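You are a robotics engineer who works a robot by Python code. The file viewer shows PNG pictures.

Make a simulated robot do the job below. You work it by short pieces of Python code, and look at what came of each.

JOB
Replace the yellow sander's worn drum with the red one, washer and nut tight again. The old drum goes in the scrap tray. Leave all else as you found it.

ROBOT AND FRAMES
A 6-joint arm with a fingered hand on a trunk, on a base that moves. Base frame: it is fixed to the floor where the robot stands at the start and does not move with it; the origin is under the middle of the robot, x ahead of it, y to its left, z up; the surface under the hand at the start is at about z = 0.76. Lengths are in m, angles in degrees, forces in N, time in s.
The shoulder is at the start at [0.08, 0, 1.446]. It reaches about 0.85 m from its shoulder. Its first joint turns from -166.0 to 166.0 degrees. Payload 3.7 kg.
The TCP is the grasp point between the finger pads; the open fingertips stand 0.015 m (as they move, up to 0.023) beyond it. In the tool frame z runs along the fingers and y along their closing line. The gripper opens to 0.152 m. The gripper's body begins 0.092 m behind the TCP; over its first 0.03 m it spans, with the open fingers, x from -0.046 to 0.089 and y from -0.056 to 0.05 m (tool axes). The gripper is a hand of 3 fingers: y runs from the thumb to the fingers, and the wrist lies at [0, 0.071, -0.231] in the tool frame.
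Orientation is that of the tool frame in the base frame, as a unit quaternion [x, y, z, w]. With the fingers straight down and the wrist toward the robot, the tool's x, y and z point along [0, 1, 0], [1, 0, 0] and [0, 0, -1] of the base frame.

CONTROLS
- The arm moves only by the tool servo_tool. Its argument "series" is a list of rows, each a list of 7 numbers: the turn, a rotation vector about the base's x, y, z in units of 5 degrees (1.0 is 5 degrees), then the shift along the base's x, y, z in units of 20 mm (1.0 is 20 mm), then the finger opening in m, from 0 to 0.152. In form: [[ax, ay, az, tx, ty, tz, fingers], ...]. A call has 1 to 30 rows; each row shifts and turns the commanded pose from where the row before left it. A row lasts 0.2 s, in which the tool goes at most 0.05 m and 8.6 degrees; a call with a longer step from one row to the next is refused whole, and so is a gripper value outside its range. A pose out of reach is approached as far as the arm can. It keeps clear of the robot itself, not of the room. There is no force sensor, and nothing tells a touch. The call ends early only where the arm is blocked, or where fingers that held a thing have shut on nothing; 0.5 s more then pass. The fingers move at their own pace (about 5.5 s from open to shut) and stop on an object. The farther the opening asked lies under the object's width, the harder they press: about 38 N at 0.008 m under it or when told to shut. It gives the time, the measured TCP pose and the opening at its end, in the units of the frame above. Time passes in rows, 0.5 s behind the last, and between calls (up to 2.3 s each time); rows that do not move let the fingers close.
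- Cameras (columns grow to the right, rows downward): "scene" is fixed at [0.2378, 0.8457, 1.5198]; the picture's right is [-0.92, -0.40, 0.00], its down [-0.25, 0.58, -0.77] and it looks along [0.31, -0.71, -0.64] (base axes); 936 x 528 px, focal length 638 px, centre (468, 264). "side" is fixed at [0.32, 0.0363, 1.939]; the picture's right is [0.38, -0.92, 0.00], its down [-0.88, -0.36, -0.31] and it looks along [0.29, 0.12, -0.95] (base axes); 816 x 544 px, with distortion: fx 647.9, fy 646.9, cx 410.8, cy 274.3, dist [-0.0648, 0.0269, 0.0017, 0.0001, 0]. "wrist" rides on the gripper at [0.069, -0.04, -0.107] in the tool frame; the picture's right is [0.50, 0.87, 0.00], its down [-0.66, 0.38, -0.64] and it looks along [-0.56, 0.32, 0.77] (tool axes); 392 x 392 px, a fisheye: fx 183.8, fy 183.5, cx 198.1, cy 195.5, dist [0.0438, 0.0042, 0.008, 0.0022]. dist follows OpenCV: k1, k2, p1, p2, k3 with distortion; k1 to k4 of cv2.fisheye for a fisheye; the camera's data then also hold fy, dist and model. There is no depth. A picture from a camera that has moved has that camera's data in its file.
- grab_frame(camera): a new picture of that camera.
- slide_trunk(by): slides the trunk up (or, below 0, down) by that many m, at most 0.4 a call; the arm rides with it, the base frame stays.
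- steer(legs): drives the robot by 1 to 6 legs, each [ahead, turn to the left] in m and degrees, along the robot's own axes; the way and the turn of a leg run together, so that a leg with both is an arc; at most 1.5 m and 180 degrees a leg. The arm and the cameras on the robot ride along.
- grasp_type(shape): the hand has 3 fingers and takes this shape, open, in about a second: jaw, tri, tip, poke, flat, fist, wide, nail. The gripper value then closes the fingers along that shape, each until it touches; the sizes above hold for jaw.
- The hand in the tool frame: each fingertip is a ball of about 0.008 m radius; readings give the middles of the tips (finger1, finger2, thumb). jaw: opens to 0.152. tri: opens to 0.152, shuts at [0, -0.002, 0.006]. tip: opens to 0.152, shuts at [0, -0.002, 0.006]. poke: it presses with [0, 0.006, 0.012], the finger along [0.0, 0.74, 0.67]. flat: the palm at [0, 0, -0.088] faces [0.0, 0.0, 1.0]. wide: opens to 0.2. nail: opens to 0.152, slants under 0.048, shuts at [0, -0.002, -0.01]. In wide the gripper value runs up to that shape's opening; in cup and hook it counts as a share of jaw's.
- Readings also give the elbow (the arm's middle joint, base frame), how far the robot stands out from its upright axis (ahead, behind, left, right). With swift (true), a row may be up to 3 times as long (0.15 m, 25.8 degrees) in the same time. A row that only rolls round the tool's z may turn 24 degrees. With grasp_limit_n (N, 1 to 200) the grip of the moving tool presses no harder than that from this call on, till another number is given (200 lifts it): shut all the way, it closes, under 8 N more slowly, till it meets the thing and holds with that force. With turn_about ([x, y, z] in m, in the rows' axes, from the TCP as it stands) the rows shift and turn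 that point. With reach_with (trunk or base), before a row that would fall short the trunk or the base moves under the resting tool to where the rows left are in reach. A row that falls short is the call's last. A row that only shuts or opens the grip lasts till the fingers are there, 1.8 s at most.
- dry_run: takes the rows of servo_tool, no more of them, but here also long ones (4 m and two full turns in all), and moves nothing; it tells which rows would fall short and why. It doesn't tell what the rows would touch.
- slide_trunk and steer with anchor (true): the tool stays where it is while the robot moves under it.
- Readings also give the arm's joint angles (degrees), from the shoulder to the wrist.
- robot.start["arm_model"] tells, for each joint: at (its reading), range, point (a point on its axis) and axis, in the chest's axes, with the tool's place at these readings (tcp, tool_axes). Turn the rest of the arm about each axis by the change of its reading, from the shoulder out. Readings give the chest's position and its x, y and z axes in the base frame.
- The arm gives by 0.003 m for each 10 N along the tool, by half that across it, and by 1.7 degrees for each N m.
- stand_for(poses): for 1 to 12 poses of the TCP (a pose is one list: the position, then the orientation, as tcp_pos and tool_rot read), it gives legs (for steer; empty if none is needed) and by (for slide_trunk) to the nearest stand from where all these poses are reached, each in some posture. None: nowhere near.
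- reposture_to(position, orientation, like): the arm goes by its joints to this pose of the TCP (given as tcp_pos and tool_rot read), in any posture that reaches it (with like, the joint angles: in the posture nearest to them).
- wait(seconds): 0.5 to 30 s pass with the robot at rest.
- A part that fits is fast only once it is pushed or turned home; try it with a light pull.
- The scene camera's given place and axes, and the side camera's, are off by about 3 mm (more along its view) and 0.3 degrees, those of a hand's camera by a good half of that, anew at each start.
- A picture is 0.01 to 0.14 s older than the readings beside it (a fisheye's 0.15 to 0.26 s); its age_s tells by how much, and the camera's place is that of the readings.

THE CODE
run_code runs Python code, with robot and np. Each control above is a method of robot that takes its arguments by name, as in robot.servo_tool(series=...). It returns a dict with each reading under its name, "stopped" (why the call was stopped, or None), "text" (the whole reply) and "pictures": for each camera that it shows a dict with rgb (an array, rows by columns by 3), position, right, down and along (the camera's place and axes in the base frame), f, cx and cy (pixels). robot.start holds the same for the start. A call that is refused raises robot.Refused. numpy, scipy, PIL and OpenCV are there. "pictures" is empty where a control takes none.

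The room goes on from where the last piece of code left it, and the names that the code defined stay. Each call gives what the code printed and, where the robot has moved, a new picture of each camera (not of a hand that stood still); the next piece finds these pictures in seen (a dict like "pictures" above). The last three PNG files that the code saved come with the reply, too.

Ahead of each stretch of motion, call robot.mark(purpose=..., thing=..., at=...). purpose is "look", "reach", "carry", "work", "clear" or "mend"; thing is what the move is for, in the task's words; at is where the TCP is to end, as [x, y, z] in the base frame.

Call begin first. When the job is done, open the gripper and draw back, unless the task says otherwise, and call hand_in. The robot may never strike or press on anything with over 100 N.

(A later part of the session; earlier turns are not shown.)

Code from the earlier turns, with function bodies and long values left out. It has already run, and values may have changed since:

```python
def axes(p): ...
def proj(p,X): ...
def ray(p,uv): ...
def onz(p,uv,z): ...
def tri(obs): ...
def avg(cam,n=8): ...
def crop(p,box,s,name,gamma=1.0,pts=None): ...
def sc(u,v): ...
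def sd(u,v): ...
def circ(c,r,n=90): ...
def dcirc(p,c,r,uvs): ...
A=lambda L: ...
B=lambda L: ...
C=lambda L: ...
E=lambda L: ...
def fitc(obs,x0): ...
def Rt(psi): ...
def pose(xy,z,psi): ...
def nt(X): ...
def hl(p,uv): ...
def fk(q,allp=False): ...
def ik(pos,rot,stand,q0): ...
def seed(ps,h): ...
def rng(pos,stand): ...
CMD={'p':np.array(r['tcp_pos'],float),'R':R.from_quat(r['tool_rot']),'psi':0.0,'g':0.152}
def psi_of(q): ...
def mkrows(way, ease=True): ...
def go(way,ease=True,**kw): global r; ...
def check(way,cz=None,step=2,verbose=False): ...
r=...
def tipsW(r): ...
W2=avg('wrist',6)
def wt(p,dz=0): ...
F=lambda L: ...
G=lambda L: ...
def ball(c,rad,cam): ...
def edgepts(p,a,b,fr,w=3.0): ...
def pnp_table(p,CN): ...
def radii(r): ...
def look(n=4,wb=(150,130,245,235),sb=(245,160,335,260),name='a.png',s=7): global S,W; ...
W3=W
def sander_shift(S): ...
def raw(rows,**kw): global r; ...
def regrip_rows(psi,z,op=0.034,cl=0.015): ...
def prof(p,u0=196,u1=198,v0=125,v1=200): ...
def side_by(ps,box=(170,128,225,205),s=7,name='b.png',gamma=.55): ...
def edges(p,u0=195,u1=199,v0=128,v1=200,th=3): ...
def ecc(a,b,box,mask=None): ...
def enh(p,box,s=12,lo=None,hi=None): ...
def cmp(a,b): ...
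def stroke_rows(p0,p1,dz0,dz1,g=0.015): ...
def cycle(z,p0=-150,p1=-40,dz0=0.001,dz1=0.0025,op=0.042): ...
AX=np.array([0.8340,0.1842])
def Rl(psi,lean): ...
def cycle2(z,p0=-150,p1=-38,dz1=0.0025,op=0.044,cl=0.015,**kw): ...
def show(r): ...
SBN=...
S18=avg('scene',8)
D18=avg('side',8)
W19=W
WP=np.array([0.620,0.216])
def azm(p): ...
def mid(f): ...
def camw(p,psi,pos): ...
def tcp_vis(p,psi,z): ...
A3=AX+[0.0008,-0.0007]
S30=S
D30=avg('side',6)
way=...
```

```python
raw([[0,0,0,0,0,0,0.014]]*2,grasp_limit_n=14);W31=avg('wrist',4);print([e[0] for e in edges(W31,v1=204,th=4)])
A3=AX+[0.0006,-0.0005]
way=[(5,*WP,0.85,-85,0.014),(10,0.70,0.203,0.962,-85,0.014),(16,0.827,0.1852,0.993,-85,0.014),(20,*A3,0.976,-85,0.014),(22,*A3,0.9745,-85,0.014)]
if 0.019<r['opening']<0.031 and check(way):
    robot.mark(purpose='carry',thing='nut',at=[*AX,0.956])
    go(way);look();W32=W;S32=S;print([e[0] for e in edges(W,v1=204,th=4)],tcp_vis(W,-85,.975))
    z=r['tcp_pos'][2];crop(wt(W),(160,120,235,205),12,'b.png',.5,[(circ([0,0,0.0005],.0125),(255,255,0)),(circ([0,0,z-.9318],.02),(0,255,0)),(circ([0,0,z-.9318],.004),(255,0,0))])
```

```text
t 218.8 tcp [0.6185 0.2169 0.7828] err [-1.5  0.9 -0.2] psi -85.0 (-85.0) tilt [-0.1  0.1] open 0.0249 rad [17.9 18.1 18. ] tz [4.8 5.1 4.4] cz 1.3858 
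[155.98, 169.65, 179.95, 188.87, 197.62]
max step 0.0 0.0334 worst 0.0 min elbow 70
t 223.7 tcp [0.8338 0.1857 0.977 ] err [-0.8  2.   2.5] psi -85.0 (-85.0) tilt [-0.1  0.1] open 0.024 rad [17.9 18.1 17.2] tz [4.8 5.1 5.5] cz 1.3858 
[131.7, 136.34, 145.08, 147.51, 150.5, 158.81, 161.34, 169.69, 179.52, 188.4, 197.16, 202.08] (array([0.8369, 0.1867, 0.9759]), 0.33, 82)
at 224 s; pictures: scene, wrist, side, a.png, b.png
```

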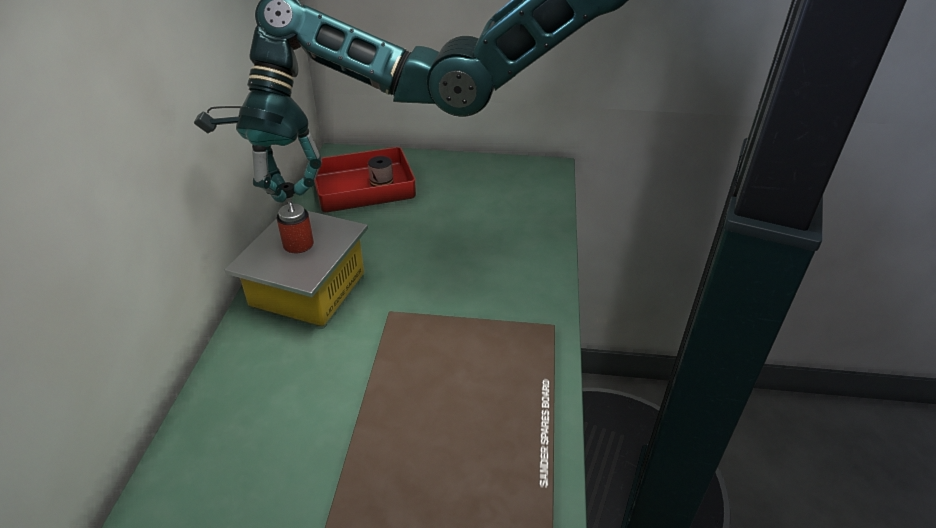

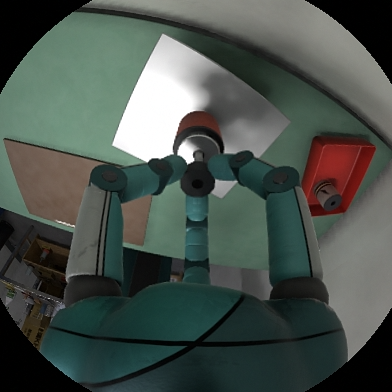

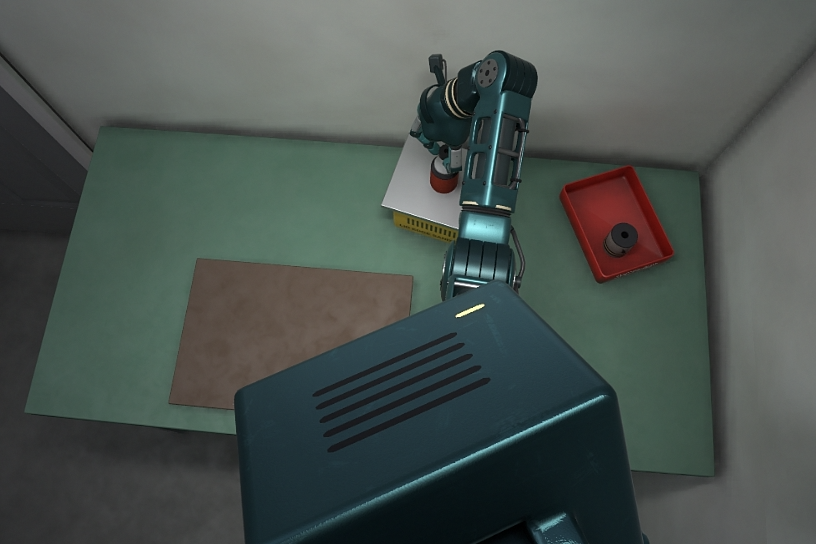

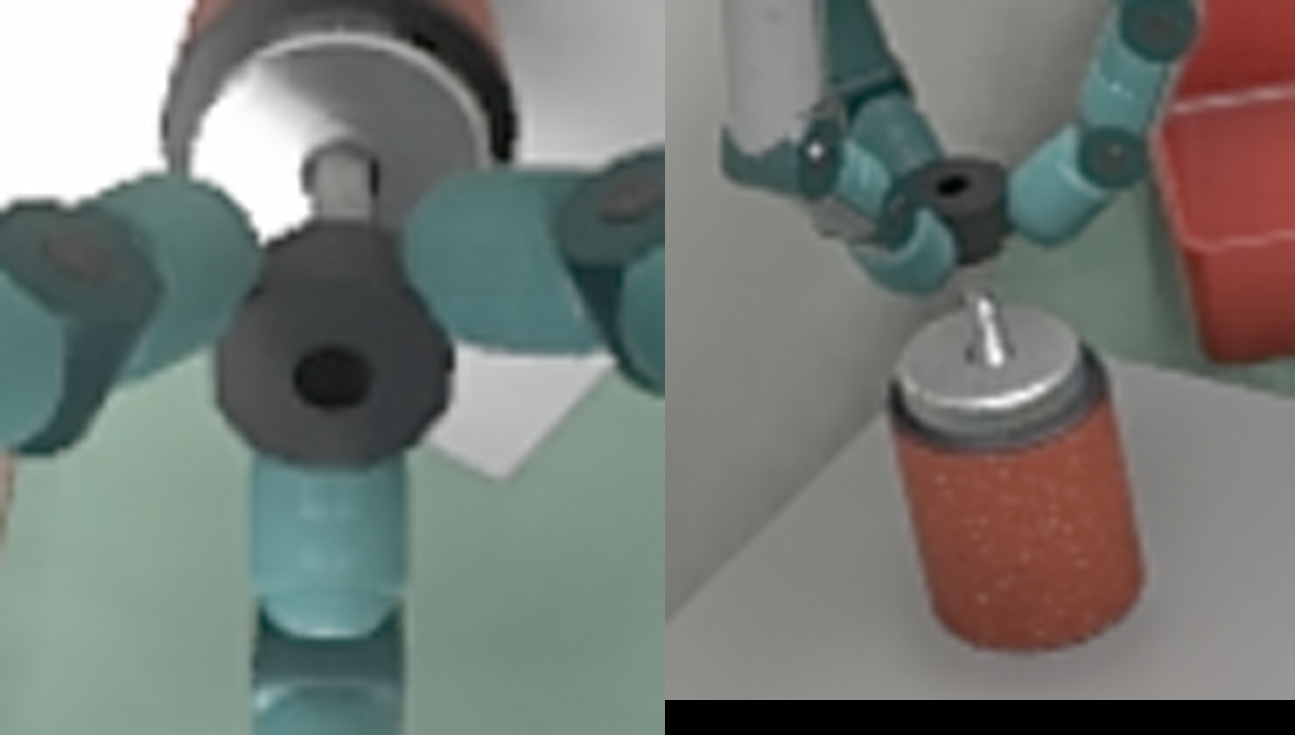

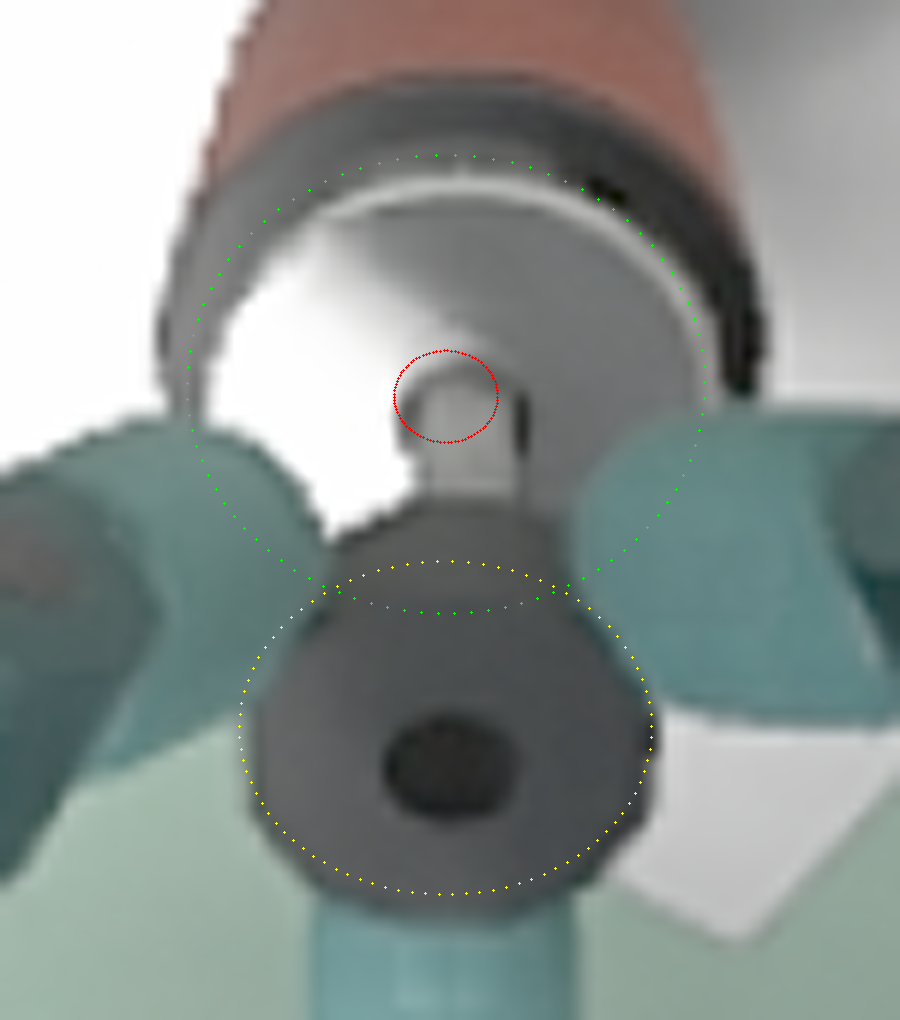

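```python
A4=A3+[-0.0003,-0.0008]
go([(2,*A4,0.968,-85,0.014),(5,*A4,0.961,-85,0.014)],ease=False);look();print([e[0] for e in edges(W,v1=204,th=4)],tcp_vis(W,-85,.962),ecc(W32,W,(186,174,210,194)))
```

```text
t 225.2 tcp [0.8332 0.1833 0.9614] err [-1.1  0.4  0.4] psi -85.0 (-85.0) tilt [-0.1  0.1] open 0.0228 rad [17.9 18.1 17.8] tz [4.8 5.1 4.7] cz 1.3858 
[131.47, 137.31, 139.0, 141.23, 153.99, 157.42, 160.93, 179.24, 188.05, 194.22, 196.82, 202.11] (array([0.8359, 0.1852, 0.9621]), 0.38, 85) (array([-0.12, -0.48]), 1.4)
at 225 s; pictures: scene, wrist, side, a.png
```

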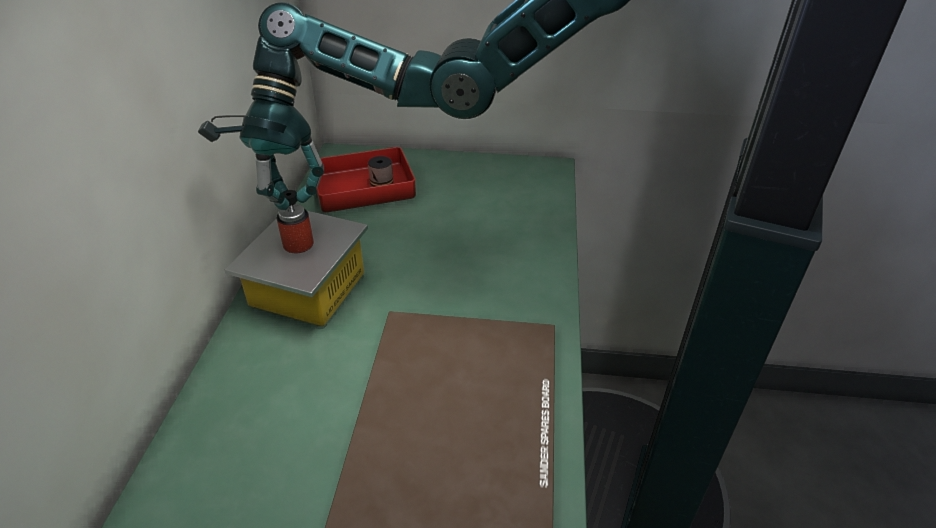

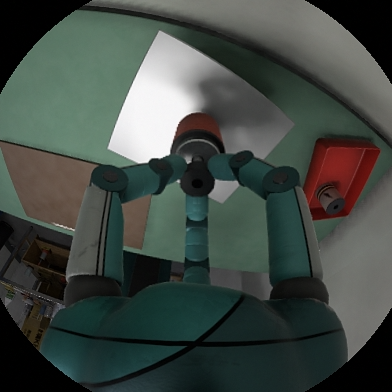

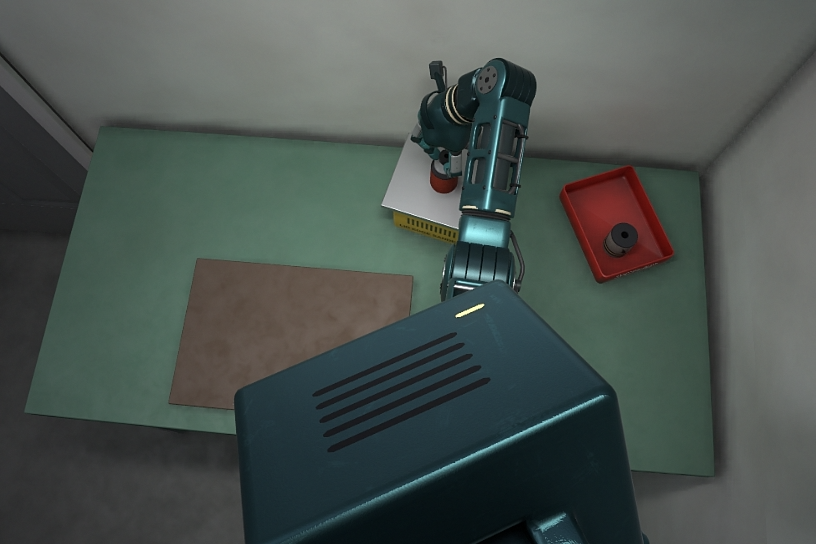

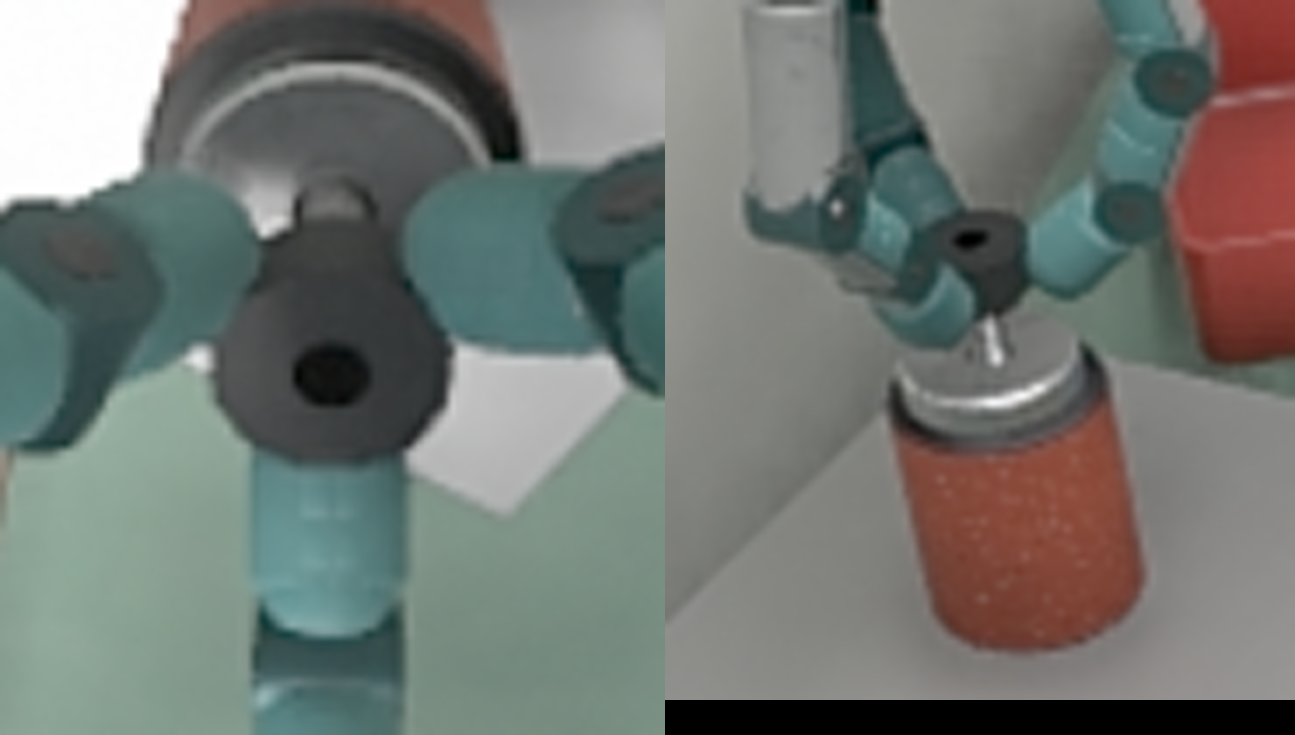

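```python
AX=np.array([0.8342,0.1837])
robot.mark(purpose='work',thing='nut',at=[*AX,0.951])
go([(6,*AX,0.951,-40,0.014)],ease=False);look();W33=W;print([e[0] for e in edges(W,v1=204,th=4)])
```

```text
t 227.6 tcp [0.8333 0.1846 0.9523] err [-0.9  0.9  1.3] psi -40.1 (-40.0) tilt [0.  0.3] open 0.0234 rad [17.2 18.1 17.8] tz [4.8 5.1 4.7] cz 1.387 
[134.66, 137.0, 141.49, 145.13, 147.31, 155.94, 158.84, 161.27, 184.95, 188.2, 197.12]
at 228 s; pictures: scene, wrist, side, a.png
```

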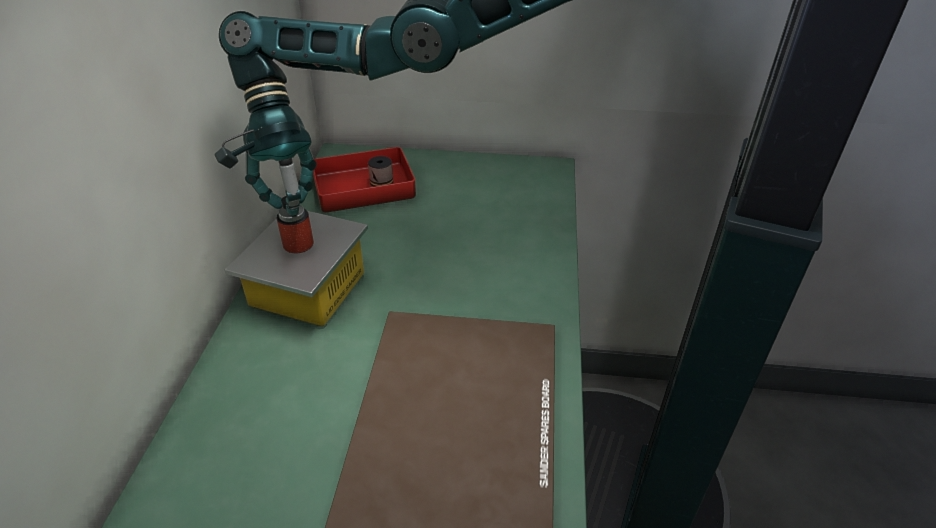

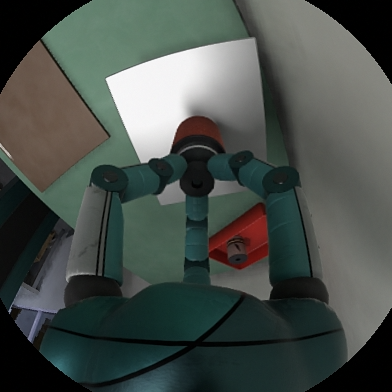

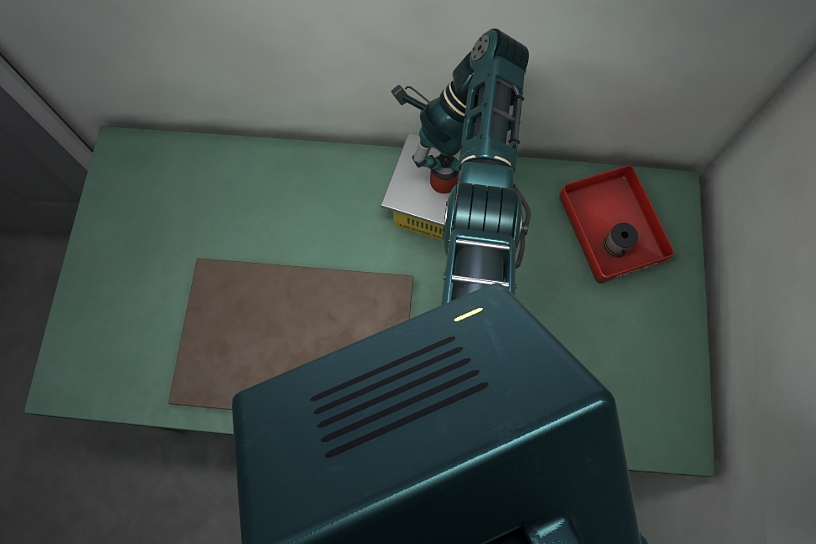

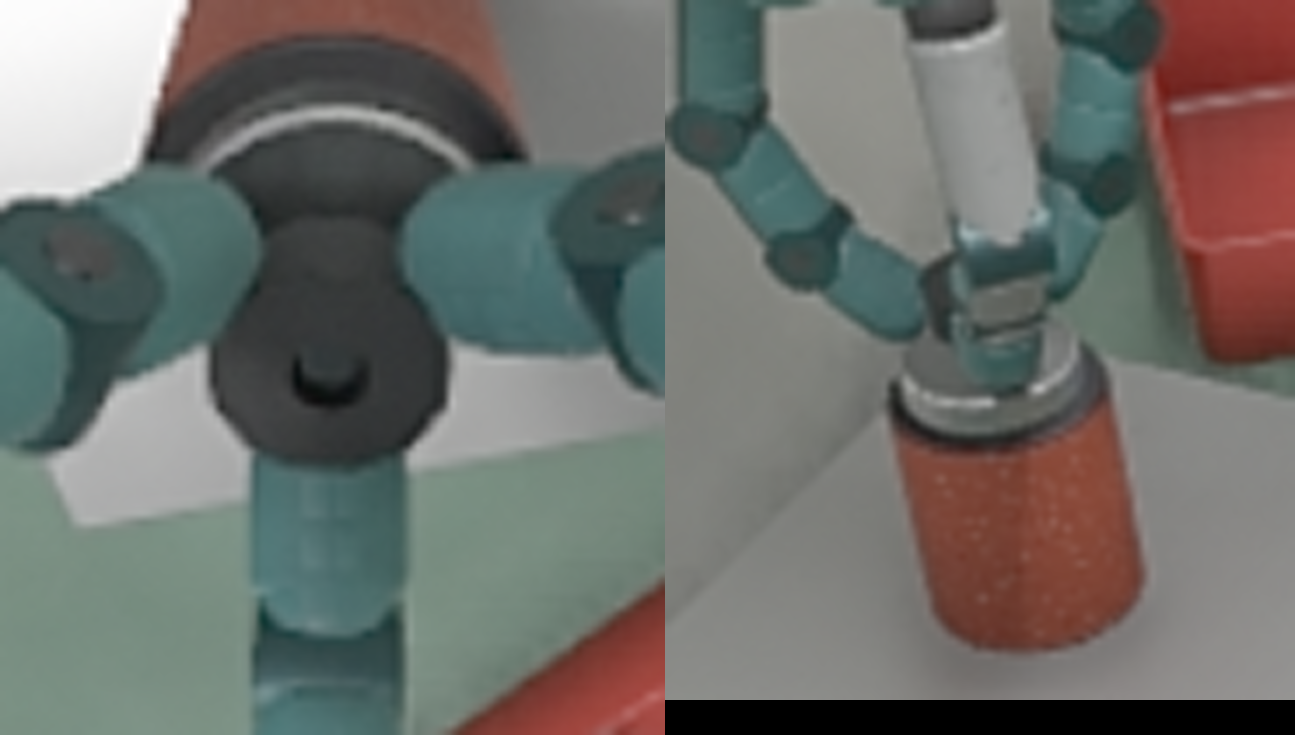

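```python
go([(14,*AX,0.9502,-150,0.014)],ease=False);Wc=avg('wrist',3);print('  ',[e[0] for e in edges(Wc,v1=204,th=4)])
def cycle3(z,p0=-39,p1=-150,dz1=-0.0007,op=0.046,cl=0.014,slow=False,**kw):
    d=p0-CMD['psi'];s=np.sign(d);dp=(np.array([*AX,z])-CMD['p'])/.02
    rows=[[0,0,0,0,0,0,op],[0,0,s*5/5,*dp,op]]
    w=np.array([16,21,21,21,16,8.]);w=w/w.sum()*(d-s*5)/5
    rows+=[[0,0,a,0,0,0,op] for a in w]+[[0,0,0,0,0,0,cl]]
    d=p1-p0;s=np.sign(d)
    if slow:
        n=int(np.ceil(abs(d)/8.4));rows+=[[0,0,d/n/5,0,0,dz1/n/.02,cl]]*n
    else:
        w=np.array([16,20,20,20,16,8.]);w=w/w.sum()*(d-s*8)/5
        rows+=[[0,0,s*8/5,0,0,dz1/.02,cl]]+[[0,0,a,0,0,0,cl] for a in w]
    return raw(rows,**kw)
NT=1
if not r['stopped']:
    cycle3(0.9535);NT+=1;look();print('  ',[e[0] for e in edges(W,v1=204,th=4)]);cmp(Wc,W)
```

```text
t 230.9 tcp [0.8337 0.1837 0.9509] err [-0.5  0.   0.7] psi -150.3 (-150.0) tilt [0.2 0.1] open 0.0235 rad [18.1 18.1 17. ] tz [5.  5.1 4.4] cz 1.387 
   [134.75, 137.35, 141.84, 145.61, 147.85, 158.82, 161.31, 169.68, 179.38, 185.87, 188.39, 197.7]
t 236.7 tcp [0.8333 0.1835 0.951 ] err [-0.9 -0.2 -1.8] psi -150.3 (-150.0) tilt [0.2 0. ] open 0.0244 rad [18.1 18.1 18.3] tz [5.  5.1 5.5] cz 1.3845 
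   [134.68, 137.0, 141.45, 145.37, 147.81, 158.64, 160.99, 168.9, 178.81, 185.72, 188.15, 197.29]
stud [-0.21 -0.24]  rim [-0.94 -0.48]  foot [ 0.8  -0.27]  washer [-0.45 -0.21]  drum [-0.39 -0.24]
at 237 s; pictures: scene, wrist, side, a.png
```

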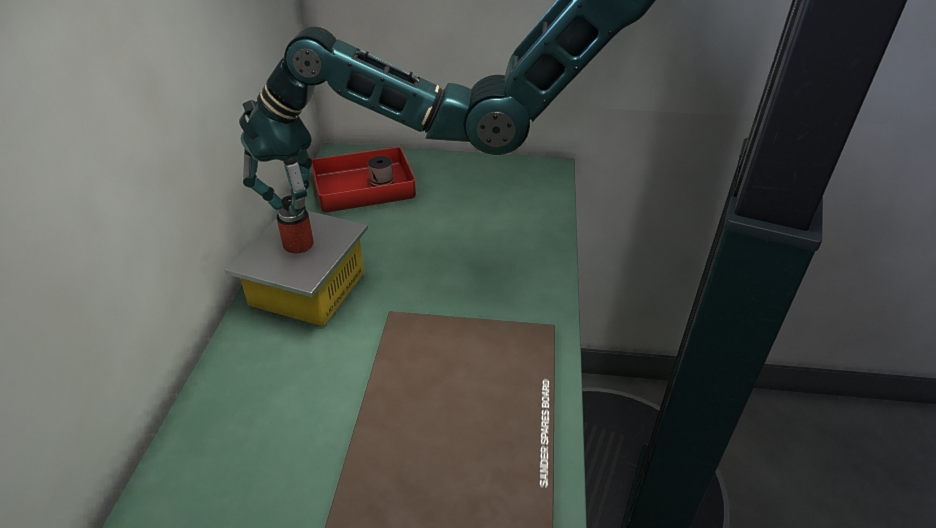

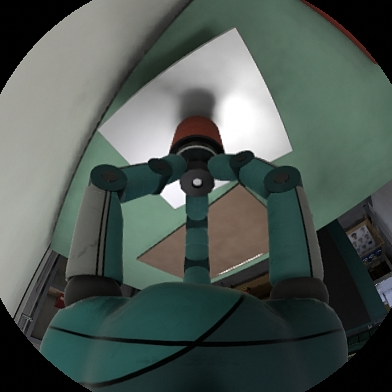

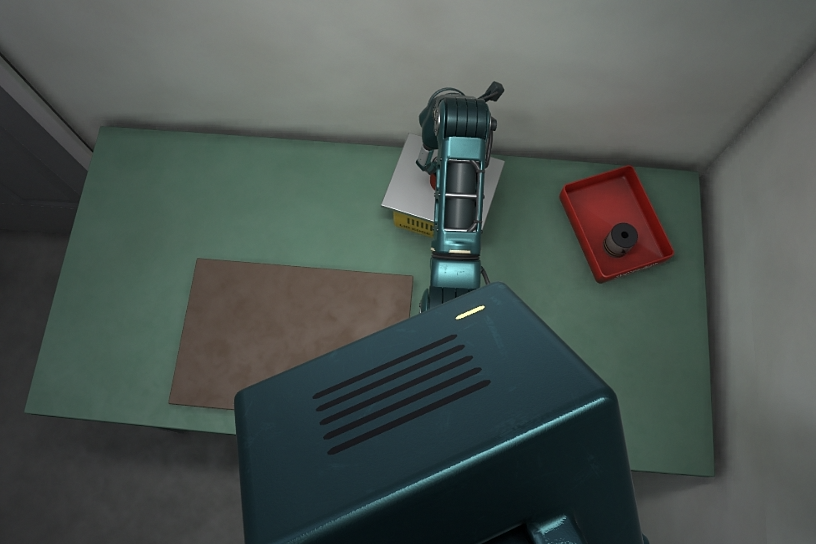

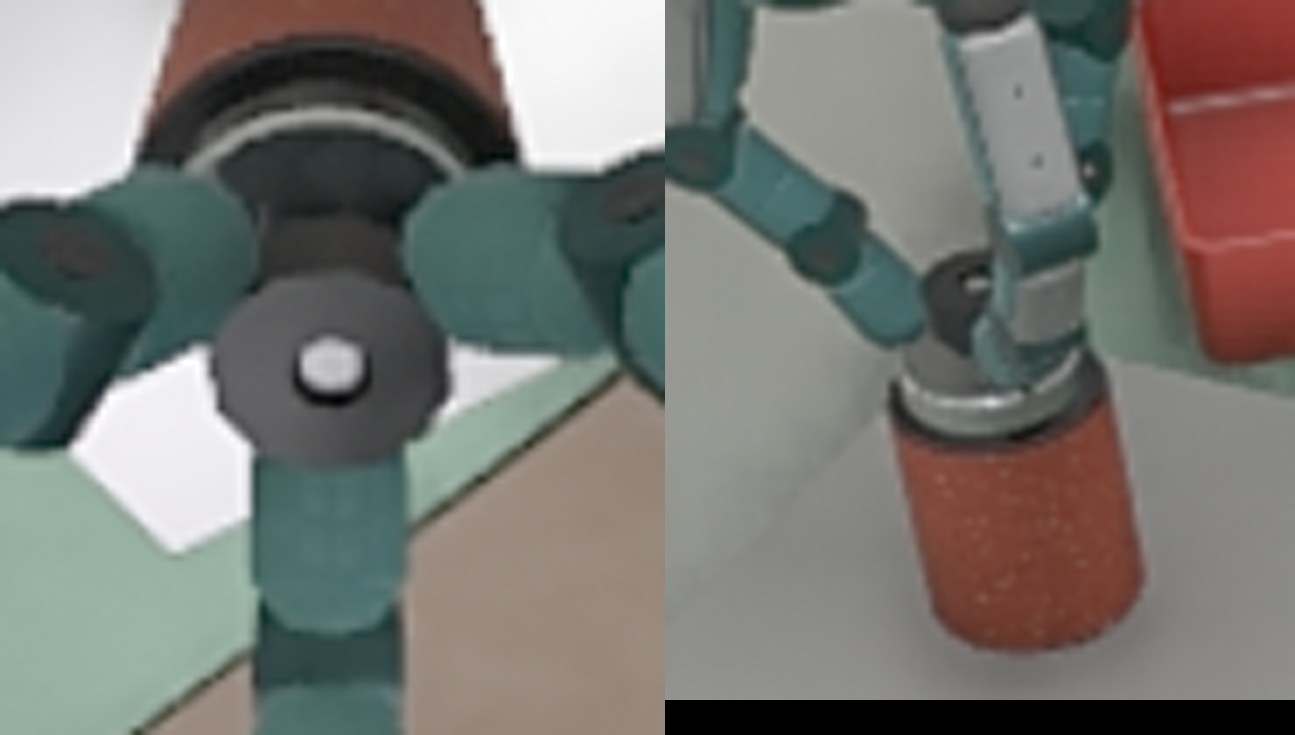

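```python
def gap(p):
    e=edges(p,v1=204,th=3)
    rim=max([x for x in e if 164<x[0]<175 and x[1]>0],key=lambda x:x[1])[0]
    st=min([x for x in e if 183<x[0]<193],key=lambda x:x[1])[0]
    far=[x for x in e if 192<x[0]<201 and x[1]>0]
    return round(st-rim,2),(round(max(far,key=lambda x:x[1])[0]-st,2) if far else None)
print('home',gap(W3),gap(W2))
zc=0.953
for k in range(6):
    cycle3(max(zc,0.9508),dz1=-0.0015);NT+=1;zc-=0.00046;look(3);print('  ',NT,gap(W))
    if r['stopped'] or psi_of(r['tool_rot'])-CMD['psi']>0.25: break
print(sander_shift(S))
```

```text
home (20.11, 7.05) (19.84, 14.16)
t 242.2 tcp [0.8333 0.1834 0.9506] err [-0.9 -0.3 -0.9] psi -150.4 (-150.0) tilt [0.2 0.3] open 0.0263 rad [18.1 18.1 18.3] tz [5.  5.1 5.5] cz 1.3845 
   3 (16.9, 11.83)
t 247.8 tcp [0.8332 0.1829 0.951 ] err [-1.  -0.8 -0. ] psi -150.4 (-150.0) tilt [0.1 0.4] open 0.0252 rad [17.6 18.1 18.3] tz [5.5 5.1 5.5] cz 1.3845 
   4 (17.04, 10.46)
t 253.2 tcp [0.834  0.1829 0.9489] err [-0.2 -0.8 -1.7] psi -150.2 (-150.0) tilt [0.2 0. ] open 0.0218 rad [17.6 20.  18.2] tz [5.8 4.9 5.2] cz 1.3845 
   5 (17.51, 10.68)
t 259.1 tcp [0.8345 0.1835 0.949 ] err [ 0.3 -0.2 -1.1] psi -150.4 (-150.0) tilt [0.  0.3] open 0.0211 rad [18.1 18.5 18.2] tz [5.8 6.6 5.2] cz 1.3849 
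   6 (18.04, 10.32)
t 264.7 tcp [0.8345 0.1831 0.9486] err [ 0.3 -0.6 -1.1] psi -150.3 (-150.0) tilt [ 0. -0.] open 0.0238 rad [17.4 17.7 17.6] tz [5.  4.6 4.6] cz 1.3865 
   7 (18.18, 10.0)
t 270.2 tcp [0.8337 0.1824 0.9492] err [-0.5 -1.3 -0.1] psi -150.0 (-150.0) tilt [-0.1  0.1] open 0.0214 rad [16.8 20.  18.3] tz [6.3 6.7 5.6] cz 1.3865 
   8 (18.25, 9.94)
[[-0.12, 0.04], [-0.03, -0.02], [-0.09, -0.27]]
at 270 s; pictures: scene, wrist, side, a.png
```

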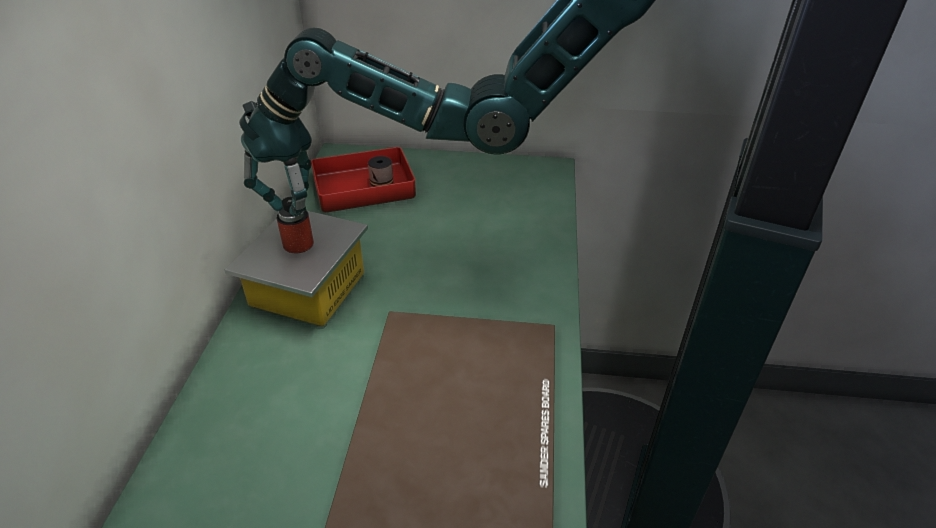

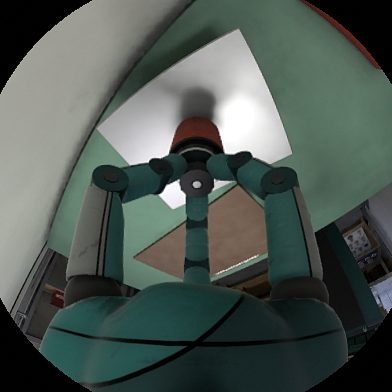

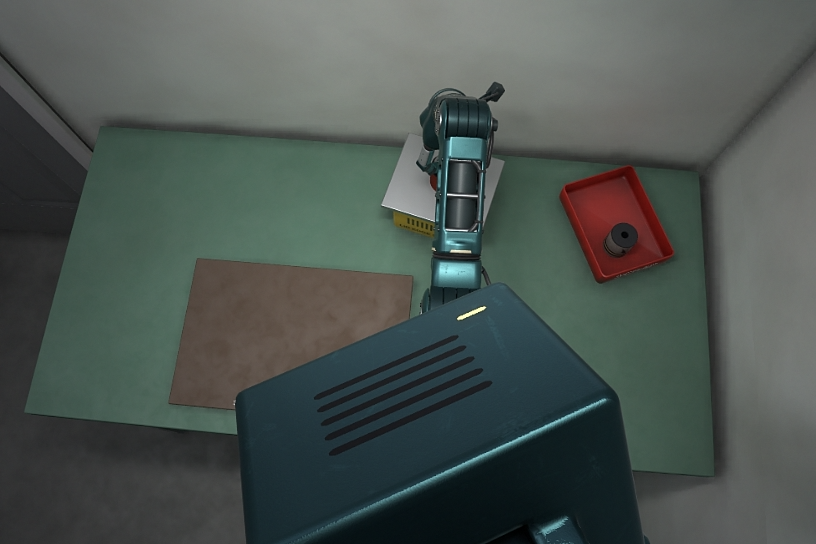

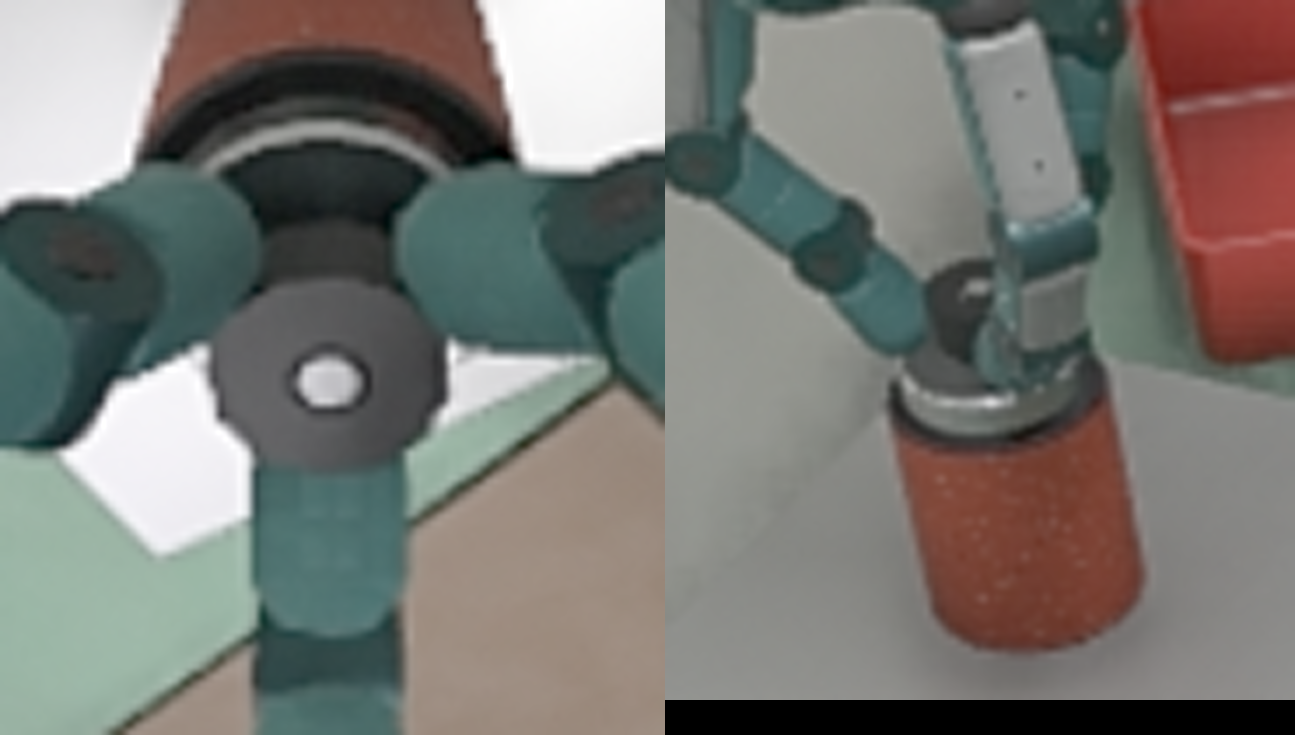

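```python
for k in range(4):
    cycle3(0.9508,dz1=-0.0012);NT+=1;look(3);print('  ',NT,gap(W))
    if r['stopped'] or psi_of(r['tool_rot'])-CMD['psi']>0.2: break
print(sander_shift(S));S40=S;W40=W
```

```text
t 276.1 tcp [0.8336 0.1842 0.948 ] err [-0.6  0.5 -1.6] psi -150.2 (-150.0) tilt [-0.1  0.1] open 0.0188 rad [17.7 19.  16.7] tz [5.7 5.8 6.1] cz 1.3865 
   9 (18.47, 9.92)
t 281.7 tcp [0.834  0.1822 0.9477] err [-0.2 -1.5 -1.9] psi -150.2 (-150.0) tilt [0.3 0.1] open 0.0207 rad [17.6 19.  18.1] tz [5.1 5.8 5.8] cz 1.3865 
   10 (18.36, 8.92)
t 288.3 tcp [0.8324 0.1829 0.9485] err [-1.8 -0.8 -1.1] psi -150.0 (-150.0) tilt [ 0.3 -0.2] open 0.0217 rad [19.1 19.5 18.1] tz [5.2 5.7 5.8] cz 1.3855 
   11 (19.21, 9.06)
t 293.8 tcp [0.8332 0.1841 0.9482] err [-1.   0.4 -1.4] psi -150.0 (-150.0) tilt [-0.   0.2] open 0.0246 rad [18.2 17.5 18.8] tz [5.6 4.8 4.7] cz 1.3864 
   12 (19.77, 8.58)
[[-0.11, 0.03], [-0.03, -0.03], [-0.06, -0.25]]
at 294 s; pictures: scene, wrist, side, a.png
```

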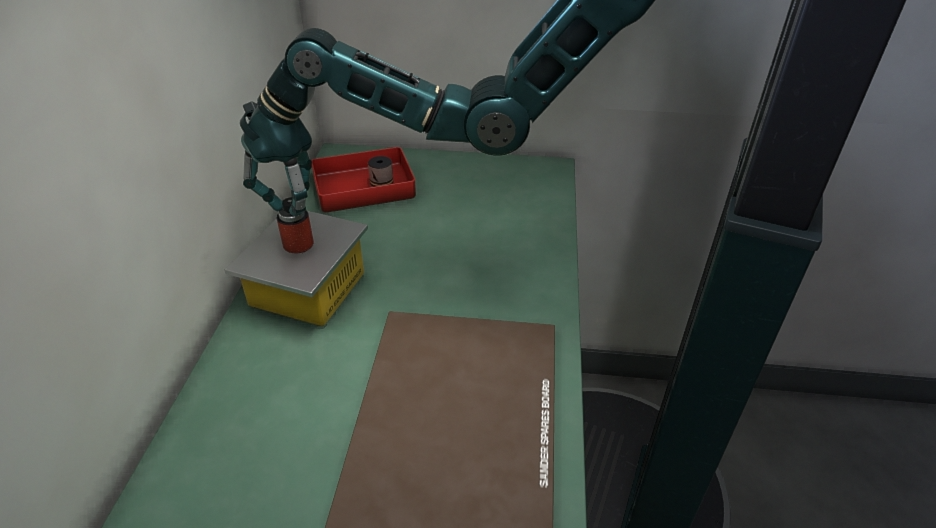

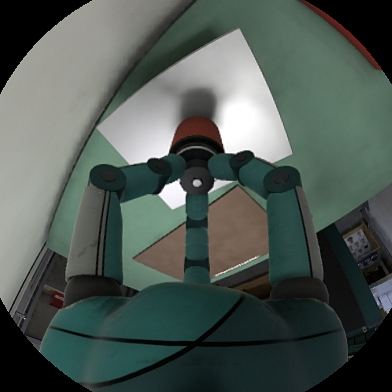

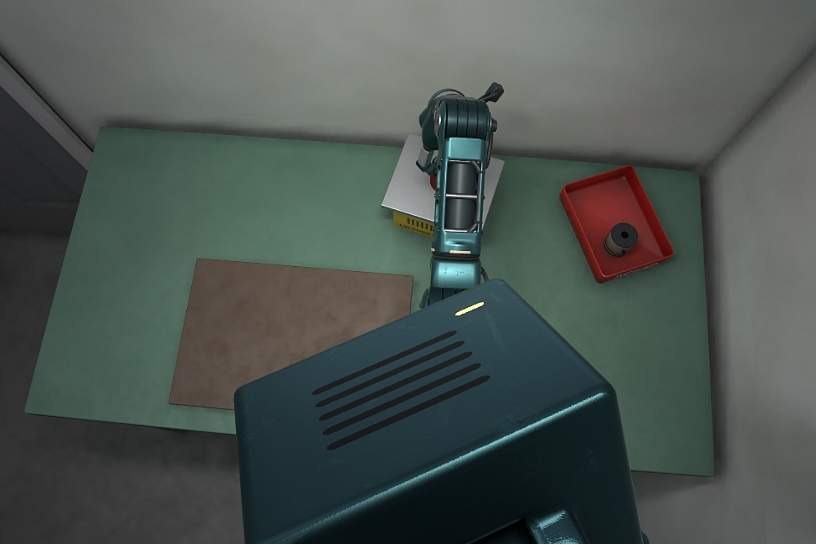

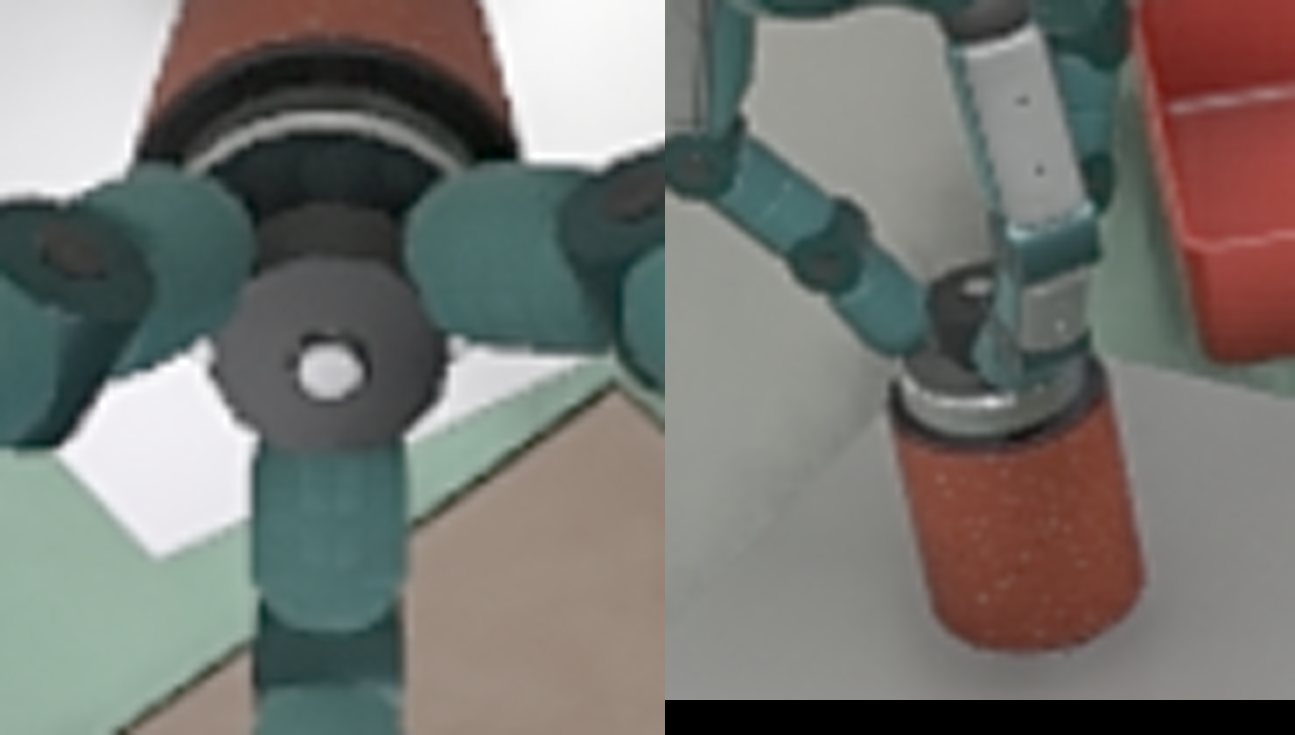

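```python
cycle3(0.9508,p1=-95,dz1=-0.0012,slow=True,grasp_limit_n=28);look(3);sh=sander_shift(S);print(sh,'drum',ecc(S40,S,(285,228,311,248)))
if not r['stopped'] and psi_of(r['tool_rot'])-CMD['psi']<0.4 and np.abs(sh).max()<0.6:
    go([(7,*AX,0.9492,-150,0.014)],ease=False);look(3);print(gap(W),sander_shift(S),'drum',ecc(S40,S,(285,228,311,248)))
print(r['joint angles'])
```

```text
t 299.3 tcp [0.8335 0.1844 0.9484] err [-0.7  0.7 -1.2] psi -95.4 (-95.0) tilt [0.  0.3] open 0.0233 rad [17.5 17.5 17.3] tz [5.  4.8 4.8] cz 1.3848 
[[-0.12, 0.04], [-0.04, -0.02], [-0.05, -0.23]] drum (array([ 0.63, -0.16]), 2.6)
t 301.2 tcp [0.8335 0.1839 0.9483] err [-0.7  0.2 -0.9] psi -149.9 (-150.0) tilt [-0.2  0.4] open 0.023 rad [17.5 17.5 17.3] tz [5.  4.8 4.8] cz 1.3848 
(19.82, 7.16) [[-0.13, 0.04], [-0.07, -0.01], [-0.06, -0.29]] drum (array([-0.02,  0.  ]), 0.4)
[-19.3, 29.1, 0.0, 84.9, 7.4, -74.7, 169.8]
at 301 s; pictures: scene, wrist, side, a.png
```

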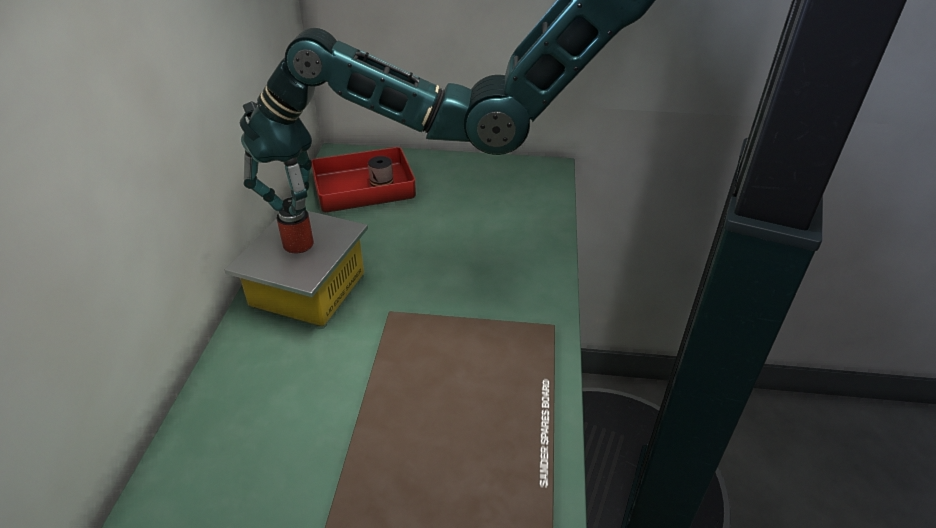

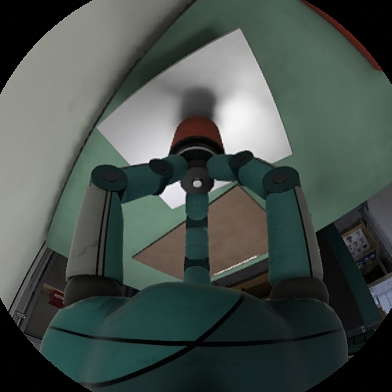

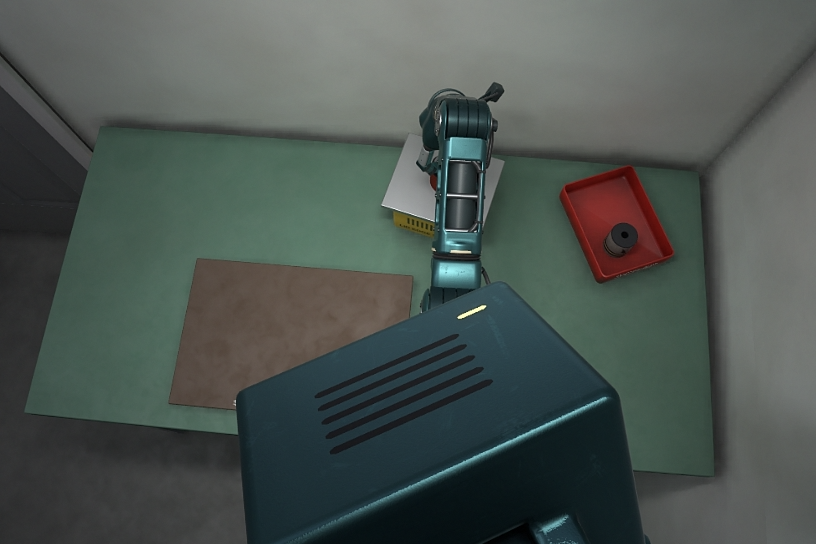

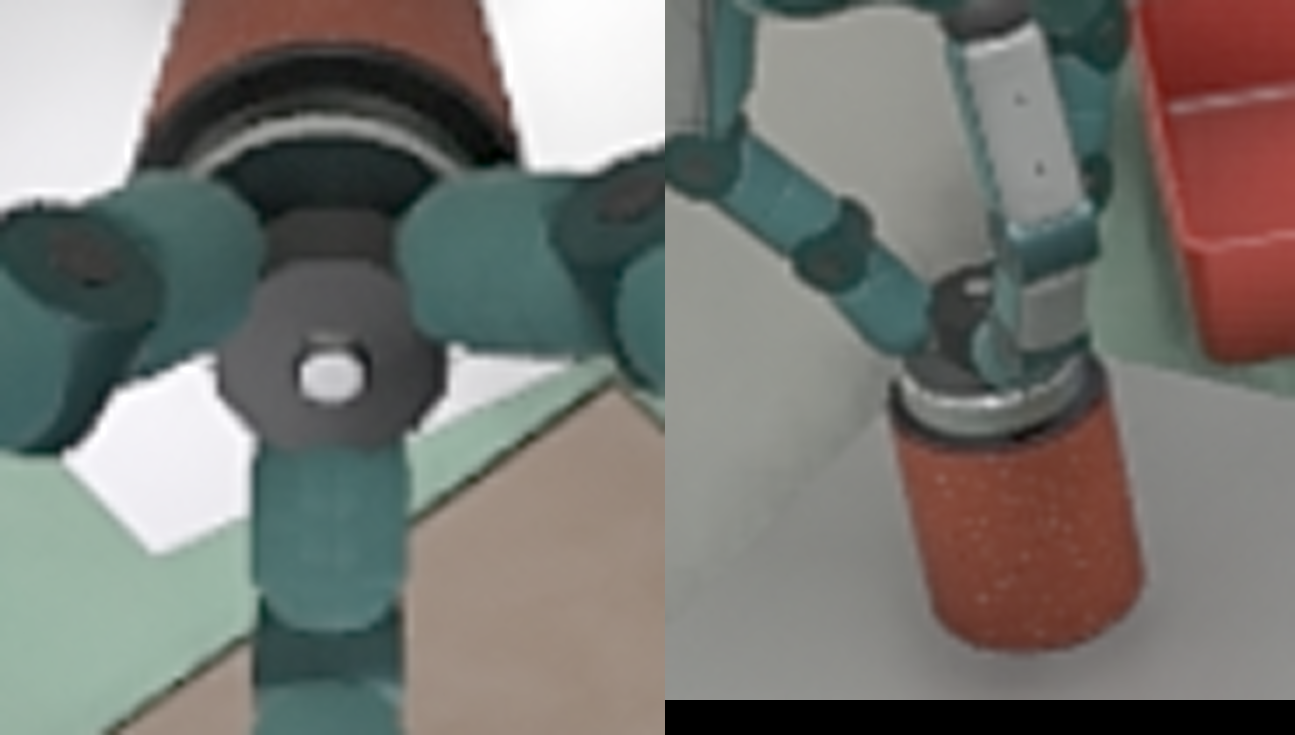

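```python
S41=S;W41=W
cycle3(0.9505,p1=-64,dz1=-0.001,slow=True,grasp_limit_n=32)
for ps in (-89,-114,-150):
    S=avg('scene',2);sh=sander_shift(S);print(sh,r['joint angles'])
    if r['stopped'] or psi_of(r['tool_rot'])-CMD['psi']>0.45 or np.abs(sh).max()>0.6: break
    go([(3 if ps>-150 else 5,*AX,CMD['p'][2],ps,0.014)],ease=False)
look(4);print(sander_shift(S),'drum',ecc(S41,S,(285,232,311,248)),[e[0] for e in edges(W,v1=204,th=4)])
```

```text
t 306.8 tcp [0.8332 0.1846 0.9477] err [-1.   0.9 -1.8] psi -63.9 (-64.0) tilt [0. 0.] open 0.0243 rad [17.5 17.5 17.3] tz [5.  4.8 4.8] cz 1.387 
[[-0.16, 0.03], [-0.07, -0.02], [-0.04, -0.27]] [-13.2, 45.1, 0.0, 54.5, 40.6, -105.7, 86.2]
t 308.0 tcp [0.8334 0.1836 0.9478] err [-0.8 -0.1 -1.7] psi -89.1 (-89.0) tilt [-0.1 -0. ] open 0.0245 rad [18.3 17.5 17.2] tz [3.5 4.8 3.8] cz 1.3869 
[[-0.23, -0.08], [-0.04, -0.01], [-0.03, -0.22]] [-13.2, 38.2, 0.0, 68.1, 39.1, -94.8, 109.7]
t 309.1 tcp [0.8336 0.1834 0.9478] err [-0.6 -0.3 -1.7] psi -113.4 (-114.0) tilt [-0.2  0.3] open 0.0245 rad [18.3 17.5 17.2] tz [3.5 4.8 3.8] cz 1.3869 
[[-0.25, -0.09], [-0.05, -0.03], [-0.07, -0.32]] [-14.6, 33.0, 0.0, 77.7, 30.7, -84.2, 132.5]
[[-0.21, -0.07], [-0.04, -0.02], [-0.06, -0.32]] drum (array([0.1 , 0.16]), 2.0) [135.81, 138.2, 142.66, 146.52, 149.13, 160.1, 177.74, 180.29, 182.0, 187.21, 194.49, 197.66]
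at 309 s; pictures: scene, wrist, side, a.png
```

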